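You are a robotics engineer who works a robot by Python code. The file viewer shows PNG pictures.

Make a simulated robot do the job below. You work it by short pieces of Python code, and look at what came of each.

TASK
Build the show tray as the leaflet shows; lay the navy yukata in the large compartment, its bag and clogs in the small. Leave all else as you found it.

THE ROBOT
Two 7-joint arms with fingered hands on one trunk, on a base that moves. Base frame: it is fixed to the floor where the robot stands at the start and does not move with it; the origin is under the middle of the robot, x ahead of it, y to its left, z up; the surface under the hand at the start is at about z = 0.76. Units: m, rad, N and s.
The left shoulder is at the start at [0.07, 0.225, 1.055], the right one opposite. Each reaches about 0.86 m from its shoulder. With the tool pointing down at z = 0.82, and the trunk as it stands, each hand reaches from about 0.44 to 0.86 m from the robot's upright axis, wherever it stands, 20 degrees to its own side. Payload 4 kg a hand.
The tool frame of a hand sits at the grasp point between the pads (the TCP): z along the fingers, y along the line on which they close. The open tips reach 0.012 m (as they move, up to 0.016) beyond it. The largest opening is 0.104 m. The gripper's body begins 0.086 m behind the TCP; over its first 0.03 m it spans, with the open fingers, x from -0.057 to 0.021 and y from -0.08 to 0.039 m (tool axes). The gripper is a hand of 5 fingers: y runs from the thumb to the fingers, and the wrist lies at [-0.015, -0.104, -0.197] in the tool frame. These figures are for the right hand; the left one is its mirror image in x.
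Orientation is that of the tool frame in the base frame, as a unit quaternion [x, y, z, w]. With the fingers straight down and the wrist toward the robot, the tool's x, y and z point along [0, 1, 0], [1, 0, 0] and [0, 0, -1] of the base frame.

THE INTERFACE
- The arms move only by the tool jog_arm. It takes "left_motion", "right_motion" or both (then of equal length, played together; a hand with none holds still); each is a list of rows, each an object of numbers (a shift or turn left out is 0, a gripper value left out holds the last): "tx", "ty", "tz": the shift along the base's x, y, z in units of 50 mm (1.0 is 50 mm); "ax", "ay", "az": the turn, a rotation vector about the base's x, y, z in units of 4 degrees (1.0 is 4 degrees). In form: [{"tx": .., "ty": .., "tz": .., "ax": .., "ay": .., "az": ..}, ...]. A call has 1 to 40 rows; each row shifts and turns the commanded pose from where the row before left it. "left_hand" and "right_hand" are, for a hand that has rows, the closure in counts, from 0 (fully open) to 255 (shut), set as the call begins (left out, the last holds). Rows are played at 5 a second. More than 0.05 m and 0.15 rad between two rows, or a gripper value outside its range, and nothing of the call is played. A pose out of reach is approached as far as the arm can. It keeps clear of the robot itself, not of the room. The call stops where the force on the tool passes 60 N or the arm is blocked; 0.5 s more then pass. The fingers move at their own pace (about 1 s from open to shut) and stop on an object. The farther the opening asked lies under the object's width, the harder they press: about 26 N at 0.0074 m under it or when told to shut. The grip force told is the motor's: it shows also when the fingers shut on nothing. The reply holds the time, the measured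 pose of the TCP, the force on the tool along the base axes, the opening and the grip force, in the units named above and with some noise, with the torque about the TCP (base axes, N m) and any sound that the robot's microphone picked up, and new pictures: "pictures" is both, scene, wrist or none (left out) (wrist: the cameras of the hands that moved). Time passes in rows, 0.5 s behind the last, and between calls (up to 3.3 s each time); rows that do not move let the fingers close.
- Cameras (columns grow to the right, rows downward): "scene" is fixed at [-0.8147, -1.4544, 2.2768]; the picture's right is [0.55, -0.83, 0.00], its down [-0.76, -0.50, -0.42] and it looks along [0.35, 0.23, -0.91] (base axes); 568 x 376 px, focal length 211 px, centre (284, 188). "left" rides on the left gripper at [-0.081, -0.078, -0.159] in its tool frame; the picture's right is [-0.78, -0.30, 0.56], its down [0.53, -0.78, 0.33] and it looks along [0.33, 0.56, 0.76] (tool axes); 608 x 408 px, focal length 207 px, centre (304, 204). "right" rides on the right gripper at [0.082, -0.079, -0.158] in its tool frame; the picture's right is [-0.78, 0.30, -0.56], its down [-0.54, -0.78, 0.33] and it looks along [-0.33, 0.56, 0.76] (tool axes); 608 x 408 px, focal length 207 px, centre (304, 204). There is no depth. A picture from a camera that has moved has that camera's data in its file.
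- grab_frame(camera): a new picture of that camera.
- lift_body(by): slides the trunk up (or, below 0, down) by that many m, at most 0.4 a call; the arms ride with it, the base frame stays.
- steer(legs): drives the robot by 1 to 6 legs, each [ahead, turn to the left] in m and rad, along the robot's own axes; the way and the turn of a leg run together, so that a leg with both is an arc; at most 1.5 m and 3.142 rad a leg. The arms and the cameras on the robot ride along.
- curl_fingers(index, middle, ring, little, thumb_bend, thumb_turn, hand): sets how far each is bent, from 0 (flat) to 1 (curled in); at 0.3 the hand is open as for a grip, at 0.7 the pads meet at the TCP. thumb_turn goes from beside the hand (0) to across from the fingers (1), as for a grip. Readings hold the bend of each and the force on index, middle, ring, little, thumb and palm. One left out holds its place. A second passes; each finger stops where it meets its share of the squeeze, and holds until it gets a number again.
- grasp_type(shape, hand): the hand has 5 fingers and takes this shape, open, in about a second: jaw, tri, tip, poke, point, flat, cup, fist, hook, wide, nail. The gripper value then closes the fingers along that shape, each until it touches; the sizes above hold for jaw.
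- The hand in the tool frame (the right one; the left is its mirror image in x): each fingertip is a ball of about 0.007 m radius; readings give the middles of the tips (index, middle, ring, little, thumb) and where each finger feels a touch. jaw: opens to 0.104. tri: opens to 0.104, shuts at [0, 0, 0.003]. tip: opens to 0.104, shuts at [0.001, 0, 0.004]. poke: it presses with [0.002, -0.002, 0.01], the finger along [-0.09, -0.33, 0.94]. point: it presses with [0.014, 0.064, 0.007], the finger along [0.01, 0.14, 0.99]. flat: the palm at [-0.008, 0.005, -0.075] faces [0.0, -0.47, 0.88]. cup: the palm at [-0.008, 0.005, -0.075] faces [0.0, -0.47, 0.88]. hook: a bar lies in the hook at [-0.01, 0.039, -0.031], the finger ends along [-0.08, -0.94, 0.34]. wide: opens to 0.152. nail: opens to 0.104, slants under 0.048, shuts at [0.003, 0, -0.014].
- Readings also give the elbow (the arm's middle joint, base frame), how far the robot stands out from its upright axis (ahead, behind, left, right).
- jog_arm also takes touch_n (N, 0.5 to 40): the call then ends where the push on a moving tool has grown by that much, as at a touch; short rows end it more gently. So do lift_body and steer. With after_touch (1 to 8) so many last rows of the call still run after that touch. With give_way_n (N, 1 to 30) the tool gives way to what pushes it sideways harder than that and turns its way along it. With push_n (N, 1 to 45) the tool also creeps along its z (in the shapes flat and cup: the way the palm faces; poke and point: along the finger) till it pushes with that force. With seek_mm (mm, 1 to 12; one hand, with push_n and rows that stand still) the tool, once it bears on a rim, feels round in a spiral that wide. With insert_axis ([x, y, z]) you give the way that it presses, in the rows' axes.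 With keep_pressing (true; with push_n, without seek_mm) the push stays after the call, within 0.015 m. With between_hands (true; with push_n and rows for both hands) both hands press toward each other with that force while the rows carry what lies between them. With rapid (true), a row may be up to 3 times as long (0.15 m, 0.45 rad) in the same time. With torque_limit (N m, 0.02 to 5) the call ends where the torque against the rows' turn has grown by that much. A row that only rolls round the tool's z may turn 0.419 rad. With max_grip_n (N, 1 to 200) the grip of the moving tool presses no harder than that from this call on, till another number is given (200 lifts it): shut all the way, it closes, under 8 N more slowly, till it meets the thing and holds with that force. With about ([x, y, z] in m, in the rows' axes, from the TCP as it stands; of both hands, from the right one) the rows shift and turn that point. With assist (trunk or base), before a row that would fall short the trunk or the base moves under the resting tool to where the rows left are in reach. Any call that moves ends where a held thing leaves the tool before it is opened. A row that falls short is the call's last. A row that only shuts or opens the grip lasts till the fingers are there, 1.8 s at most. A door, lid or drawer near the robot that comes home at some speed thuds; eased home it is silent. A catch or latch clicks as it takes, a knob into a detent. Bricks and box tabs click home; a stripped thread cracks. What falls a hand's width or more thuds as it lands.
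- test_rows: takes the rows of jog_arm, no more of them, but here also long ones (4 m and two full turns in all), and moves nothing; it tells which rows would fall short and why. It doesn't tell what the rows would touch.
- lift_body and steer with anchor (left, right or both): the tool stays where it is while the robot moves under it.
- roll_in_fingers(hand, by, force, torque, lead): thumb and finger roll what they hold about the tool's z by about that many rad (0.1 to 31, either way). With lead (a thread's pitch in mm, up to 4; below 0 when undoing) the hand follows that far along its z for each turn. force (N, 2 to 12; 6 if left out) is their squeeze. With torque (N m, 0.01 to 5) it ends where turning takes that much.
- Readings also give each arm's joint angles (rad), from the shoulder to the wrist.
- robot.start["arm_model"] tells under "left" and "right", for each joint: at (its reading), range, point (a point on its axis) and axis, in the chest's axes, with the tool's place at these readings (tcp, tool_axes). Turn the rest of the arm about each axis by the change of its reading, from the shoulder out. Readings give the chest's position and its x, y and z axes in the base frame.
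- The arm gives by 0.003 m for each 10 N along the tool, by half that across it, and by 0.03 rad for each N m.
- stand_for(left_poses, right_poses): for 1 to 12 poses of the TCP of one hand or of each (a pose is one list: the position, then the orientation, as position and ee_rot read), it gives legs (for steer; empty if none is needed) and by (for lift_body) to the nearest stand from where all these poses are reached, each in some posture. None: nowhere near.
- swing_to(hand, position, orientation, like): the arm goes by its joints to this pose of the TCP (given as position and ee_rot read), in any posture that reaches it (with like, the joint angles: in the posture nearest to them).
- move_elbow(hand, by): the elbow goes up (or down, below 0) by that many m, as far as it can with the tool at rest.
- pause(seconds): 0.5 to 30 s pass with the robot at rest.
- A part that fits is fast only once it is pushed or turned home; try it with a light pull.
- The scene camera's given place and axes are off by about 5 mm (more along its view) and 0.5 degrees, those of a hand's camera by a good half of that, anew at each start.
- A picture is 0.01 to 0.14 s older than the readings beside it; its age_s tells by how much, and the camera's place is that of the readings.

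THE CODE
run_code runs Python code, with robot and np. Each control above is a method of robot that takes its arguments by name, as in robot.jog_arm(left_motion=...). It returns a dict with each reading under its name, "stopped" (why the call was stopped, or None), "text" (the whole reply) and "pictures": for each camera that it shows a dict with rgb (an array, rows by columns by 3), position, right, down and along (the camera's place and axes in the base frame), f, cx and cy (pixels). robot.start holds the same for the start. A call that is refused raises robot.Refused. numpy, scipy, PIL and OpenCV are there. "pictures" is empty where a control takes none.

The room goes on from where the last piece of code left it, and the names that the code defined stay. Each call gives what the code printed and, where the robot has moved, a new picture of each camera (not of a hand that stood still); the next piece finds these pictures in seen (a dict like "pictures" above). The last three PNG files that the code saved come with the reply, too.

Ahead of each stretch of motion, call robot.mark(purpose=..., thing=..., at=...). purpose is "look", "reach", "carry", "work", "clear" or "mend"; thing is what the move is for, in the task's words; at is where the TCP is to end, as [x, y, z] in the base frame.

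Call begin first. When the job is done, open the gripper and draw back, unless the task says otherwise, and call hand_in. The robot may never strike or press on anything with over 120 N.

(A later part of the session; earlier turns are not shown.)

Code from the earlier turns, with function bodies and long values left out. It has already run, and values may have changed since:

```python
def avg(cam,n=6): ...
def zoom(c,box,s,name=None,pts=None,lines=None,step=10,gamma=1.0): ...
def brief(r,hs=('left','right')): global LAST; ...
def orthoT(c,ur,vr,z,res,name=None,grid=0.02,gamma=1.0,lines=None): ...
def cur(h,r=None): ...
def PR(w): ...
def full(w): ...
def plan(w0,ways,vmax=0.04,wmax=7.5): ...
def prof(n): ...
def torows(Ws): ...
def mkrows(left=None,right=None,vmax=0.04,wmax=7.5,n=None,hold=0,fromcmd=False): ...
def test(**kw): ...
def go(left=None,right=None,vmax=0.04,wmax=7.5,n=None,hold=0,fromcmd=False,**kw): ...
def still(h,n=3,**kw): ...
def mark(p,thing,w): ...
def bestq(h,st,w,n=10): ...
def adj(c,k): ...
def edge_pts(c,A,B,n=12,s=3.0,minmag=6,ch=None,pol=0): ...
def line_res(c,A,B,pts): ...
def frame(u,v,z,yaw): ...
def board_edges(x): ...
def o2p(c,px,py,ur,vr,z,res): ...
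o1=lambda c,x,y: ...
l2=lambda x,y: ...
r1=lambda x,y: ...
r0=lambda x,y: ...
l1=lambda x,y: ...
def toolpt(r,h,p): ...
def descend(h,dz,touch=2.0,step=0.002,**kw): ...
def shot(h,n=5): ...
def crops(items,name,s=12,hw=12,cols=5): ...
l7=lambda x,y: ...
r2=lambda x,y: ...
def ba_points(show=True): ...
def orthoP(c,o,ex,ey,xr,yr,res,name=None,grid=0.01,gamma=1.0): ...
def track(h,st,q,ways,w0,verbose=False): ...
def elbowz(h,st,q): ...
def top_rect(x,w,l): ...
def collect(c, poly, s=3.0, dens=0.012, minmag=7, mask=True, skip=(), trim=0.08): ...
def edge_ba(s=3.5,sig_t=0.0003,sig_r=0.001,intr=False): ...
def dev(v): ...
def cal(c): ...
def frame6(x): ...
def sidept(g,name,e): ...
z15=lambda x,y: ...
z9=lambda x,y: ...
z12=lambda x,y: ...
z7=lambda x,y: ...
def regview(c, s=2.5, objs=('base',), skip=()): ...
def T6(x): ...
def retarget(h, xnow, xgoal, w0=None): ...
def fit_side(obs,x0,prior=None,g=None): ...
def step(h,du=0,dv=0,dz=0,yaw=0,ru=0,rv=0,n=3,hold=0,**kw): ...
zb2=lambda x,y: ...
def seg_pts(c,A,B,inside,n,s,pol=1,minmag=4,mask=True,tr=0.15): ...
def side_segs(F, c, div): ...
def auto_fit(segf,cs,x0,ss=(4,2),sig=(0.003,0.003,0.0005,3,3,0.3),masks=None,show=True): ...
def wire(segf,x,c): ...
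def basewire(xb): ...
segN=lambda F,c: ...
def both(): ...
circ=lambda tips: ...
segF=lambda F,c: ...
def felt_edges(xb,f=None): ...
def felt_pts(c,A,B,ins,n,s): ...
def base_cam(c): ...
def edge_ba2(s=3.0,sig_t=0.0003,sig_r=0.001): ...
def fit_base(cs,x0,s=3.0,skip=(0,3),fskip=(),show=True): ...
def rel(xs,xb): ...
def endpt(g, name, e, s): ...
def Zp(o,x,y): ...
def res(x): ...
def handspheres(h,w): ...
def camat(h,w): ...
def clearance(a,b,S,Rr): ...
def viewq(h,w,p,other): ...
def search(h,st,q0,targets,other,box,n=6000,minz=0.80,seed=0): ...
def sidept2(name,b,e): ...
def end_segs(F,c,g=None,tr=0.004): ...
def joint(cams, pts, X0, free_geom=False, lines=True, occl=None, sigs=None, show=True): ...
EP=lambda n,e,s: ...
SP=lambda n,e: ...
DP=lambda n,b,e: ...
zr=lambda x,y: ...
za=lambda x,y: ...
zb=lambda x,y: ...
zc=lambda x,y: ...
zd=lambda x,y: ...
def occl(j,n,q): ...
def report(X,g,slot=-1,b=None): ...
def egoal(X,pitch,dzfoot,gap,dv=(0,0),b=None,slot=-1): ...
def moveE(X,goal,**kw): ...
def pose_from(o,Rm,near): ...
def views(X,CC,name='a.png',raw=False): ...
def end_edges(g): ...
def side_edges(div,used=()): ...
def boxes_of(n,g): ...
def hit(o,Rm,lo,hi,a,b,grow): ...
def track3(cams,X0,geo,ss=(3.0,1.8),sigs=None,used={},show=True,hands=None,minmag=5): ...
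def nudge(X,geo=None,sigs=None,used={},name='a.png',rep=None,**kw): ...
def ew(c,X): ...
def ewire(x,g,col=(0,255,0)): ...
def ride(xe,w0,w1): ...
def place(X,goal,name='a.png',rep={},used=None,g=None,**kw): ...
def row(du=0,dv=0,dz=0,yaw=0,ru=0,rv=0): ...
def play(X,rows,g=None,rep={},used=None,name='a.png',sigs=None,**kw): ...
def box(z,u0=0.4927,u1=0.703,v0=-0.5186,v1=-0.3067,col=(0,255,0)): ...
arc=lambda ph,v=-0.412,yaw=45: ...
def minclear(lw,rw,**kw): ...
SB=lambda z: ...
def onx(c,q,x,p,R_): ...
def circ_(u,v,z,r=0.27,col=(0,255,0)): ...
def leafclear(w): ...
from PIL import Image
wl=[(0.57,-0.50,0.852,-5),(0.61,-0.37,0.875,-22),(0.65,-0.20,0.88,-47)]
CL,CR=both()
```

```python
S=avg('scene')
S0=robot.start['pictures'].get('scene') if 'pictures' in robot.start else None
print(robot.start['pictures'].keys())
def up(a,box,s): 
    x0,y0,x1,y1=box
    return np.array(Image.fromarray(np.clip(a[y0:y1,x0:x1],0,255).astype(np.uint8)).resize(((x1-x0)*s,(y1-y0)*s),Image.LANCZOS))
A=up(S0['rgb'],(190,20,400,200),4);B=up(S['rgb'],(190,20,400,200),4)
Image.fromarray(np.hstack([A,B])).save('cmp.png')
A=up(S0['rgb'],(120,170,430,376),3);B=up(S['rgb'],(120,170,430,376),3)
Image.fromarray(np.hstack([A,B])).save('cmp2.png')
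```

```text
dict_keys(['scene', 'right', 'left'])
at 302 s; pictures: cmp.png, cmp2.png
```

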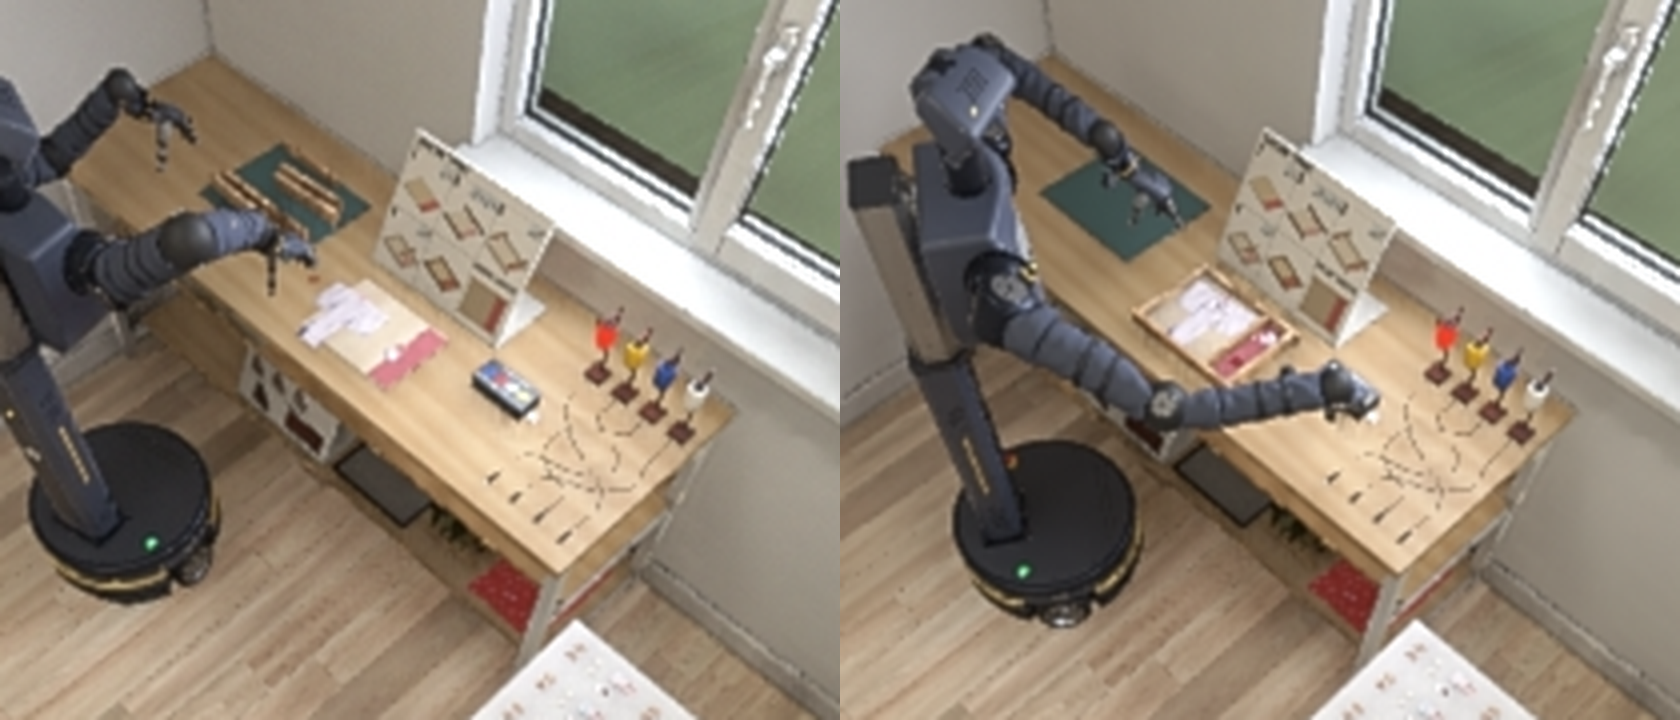

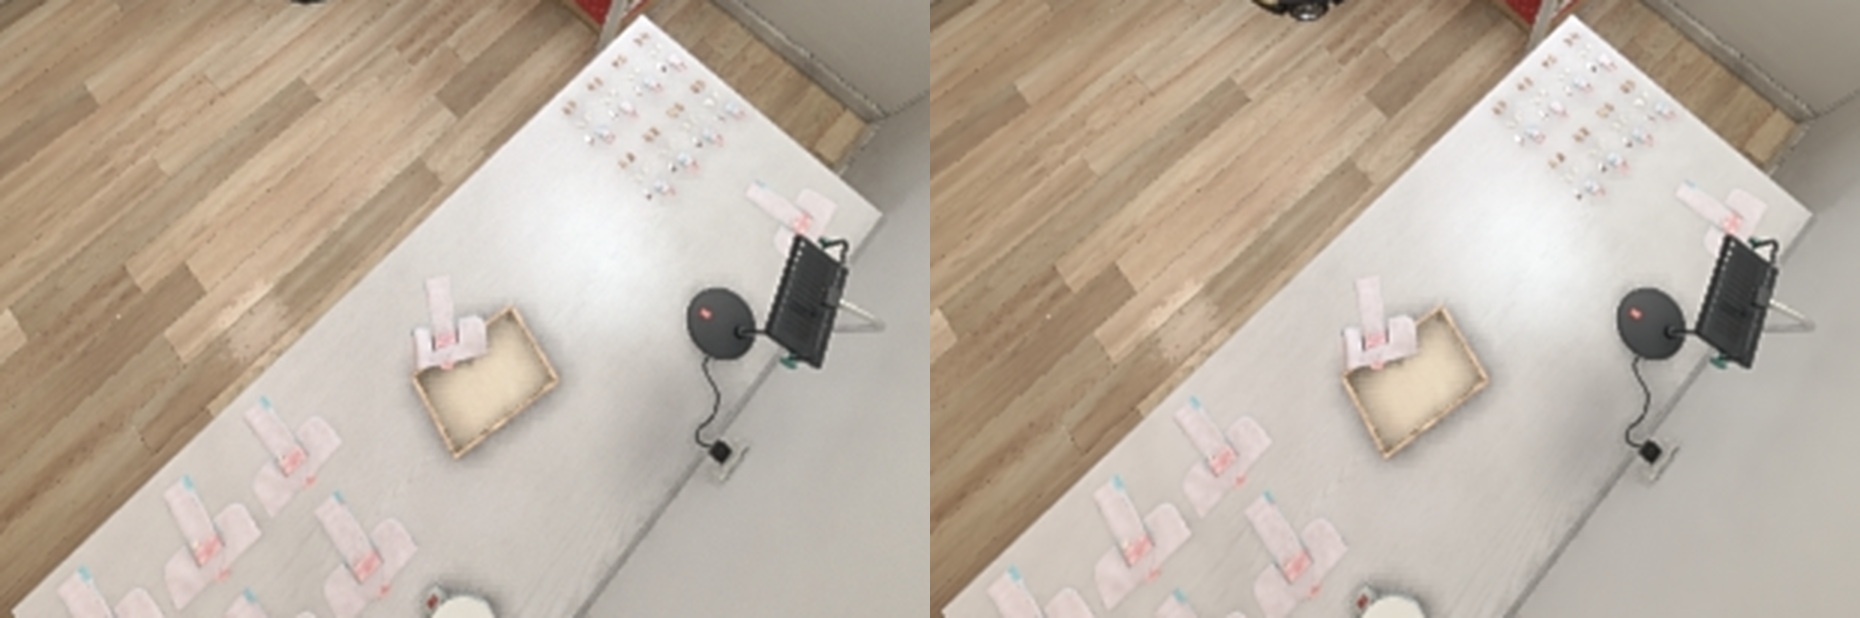

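```python
mark('clear','show tray',tuple(cur('right')[:3]))
r=robot.grasp_type(shape='jaw',hand='right'); brief(r,['right'])
CL,CR=both()
zoom(CL,(310,0,600,235),4,'l.png')
zoom(CR,(0,0,250,115),5,'r.png')
```

```text
t 303.1 stopped: None
  right uvz [ 0.5198 -0.8924  0.8836] yaw 20.2 zax [-0.006  0.001 -1.   ] F [ 0.3 -1.2 -0.4] M [0.01 0.   0.03] gap 0.0946 grip 0.0 ff [0.1, 0.1, 0.1, 0.0, 0.1, 0.1]
at 303 s; pictures: scene, right, l.png, r.png
```

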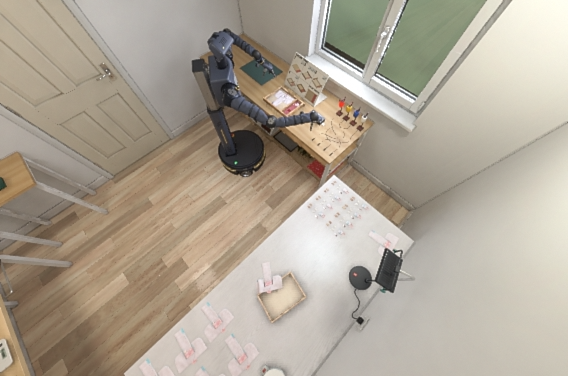

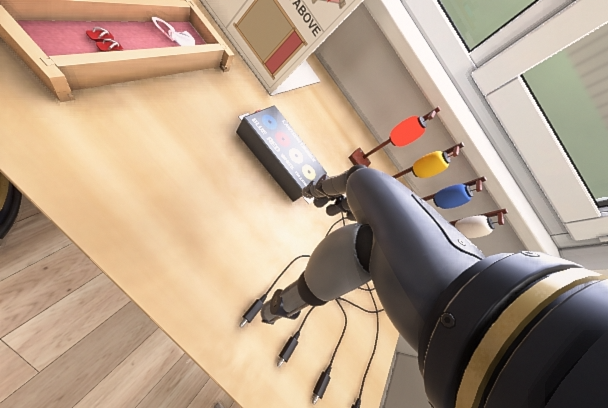

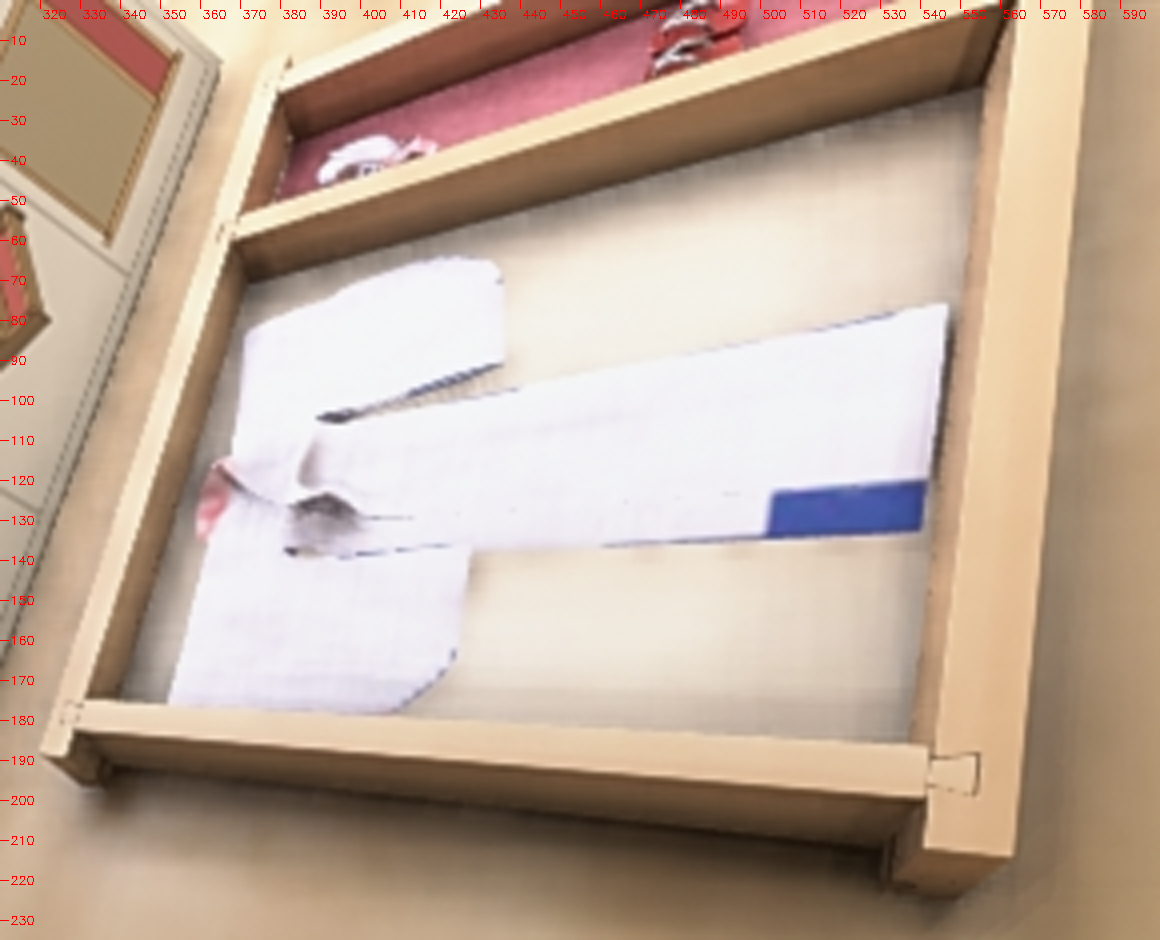

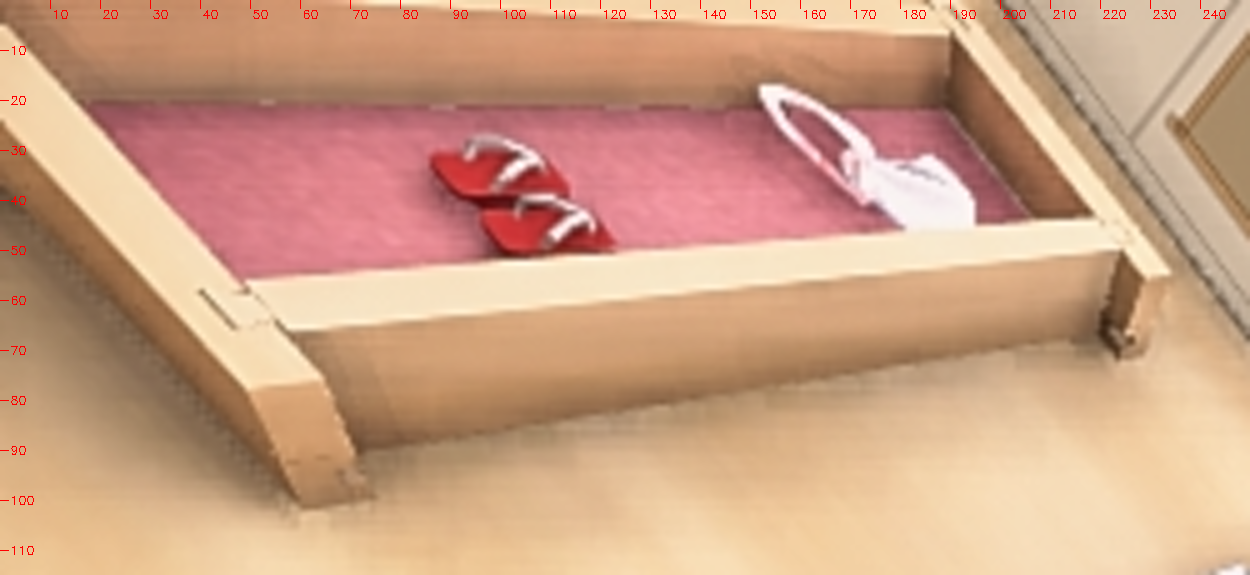

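Request:
hand_in()

```text
Handed in.
```

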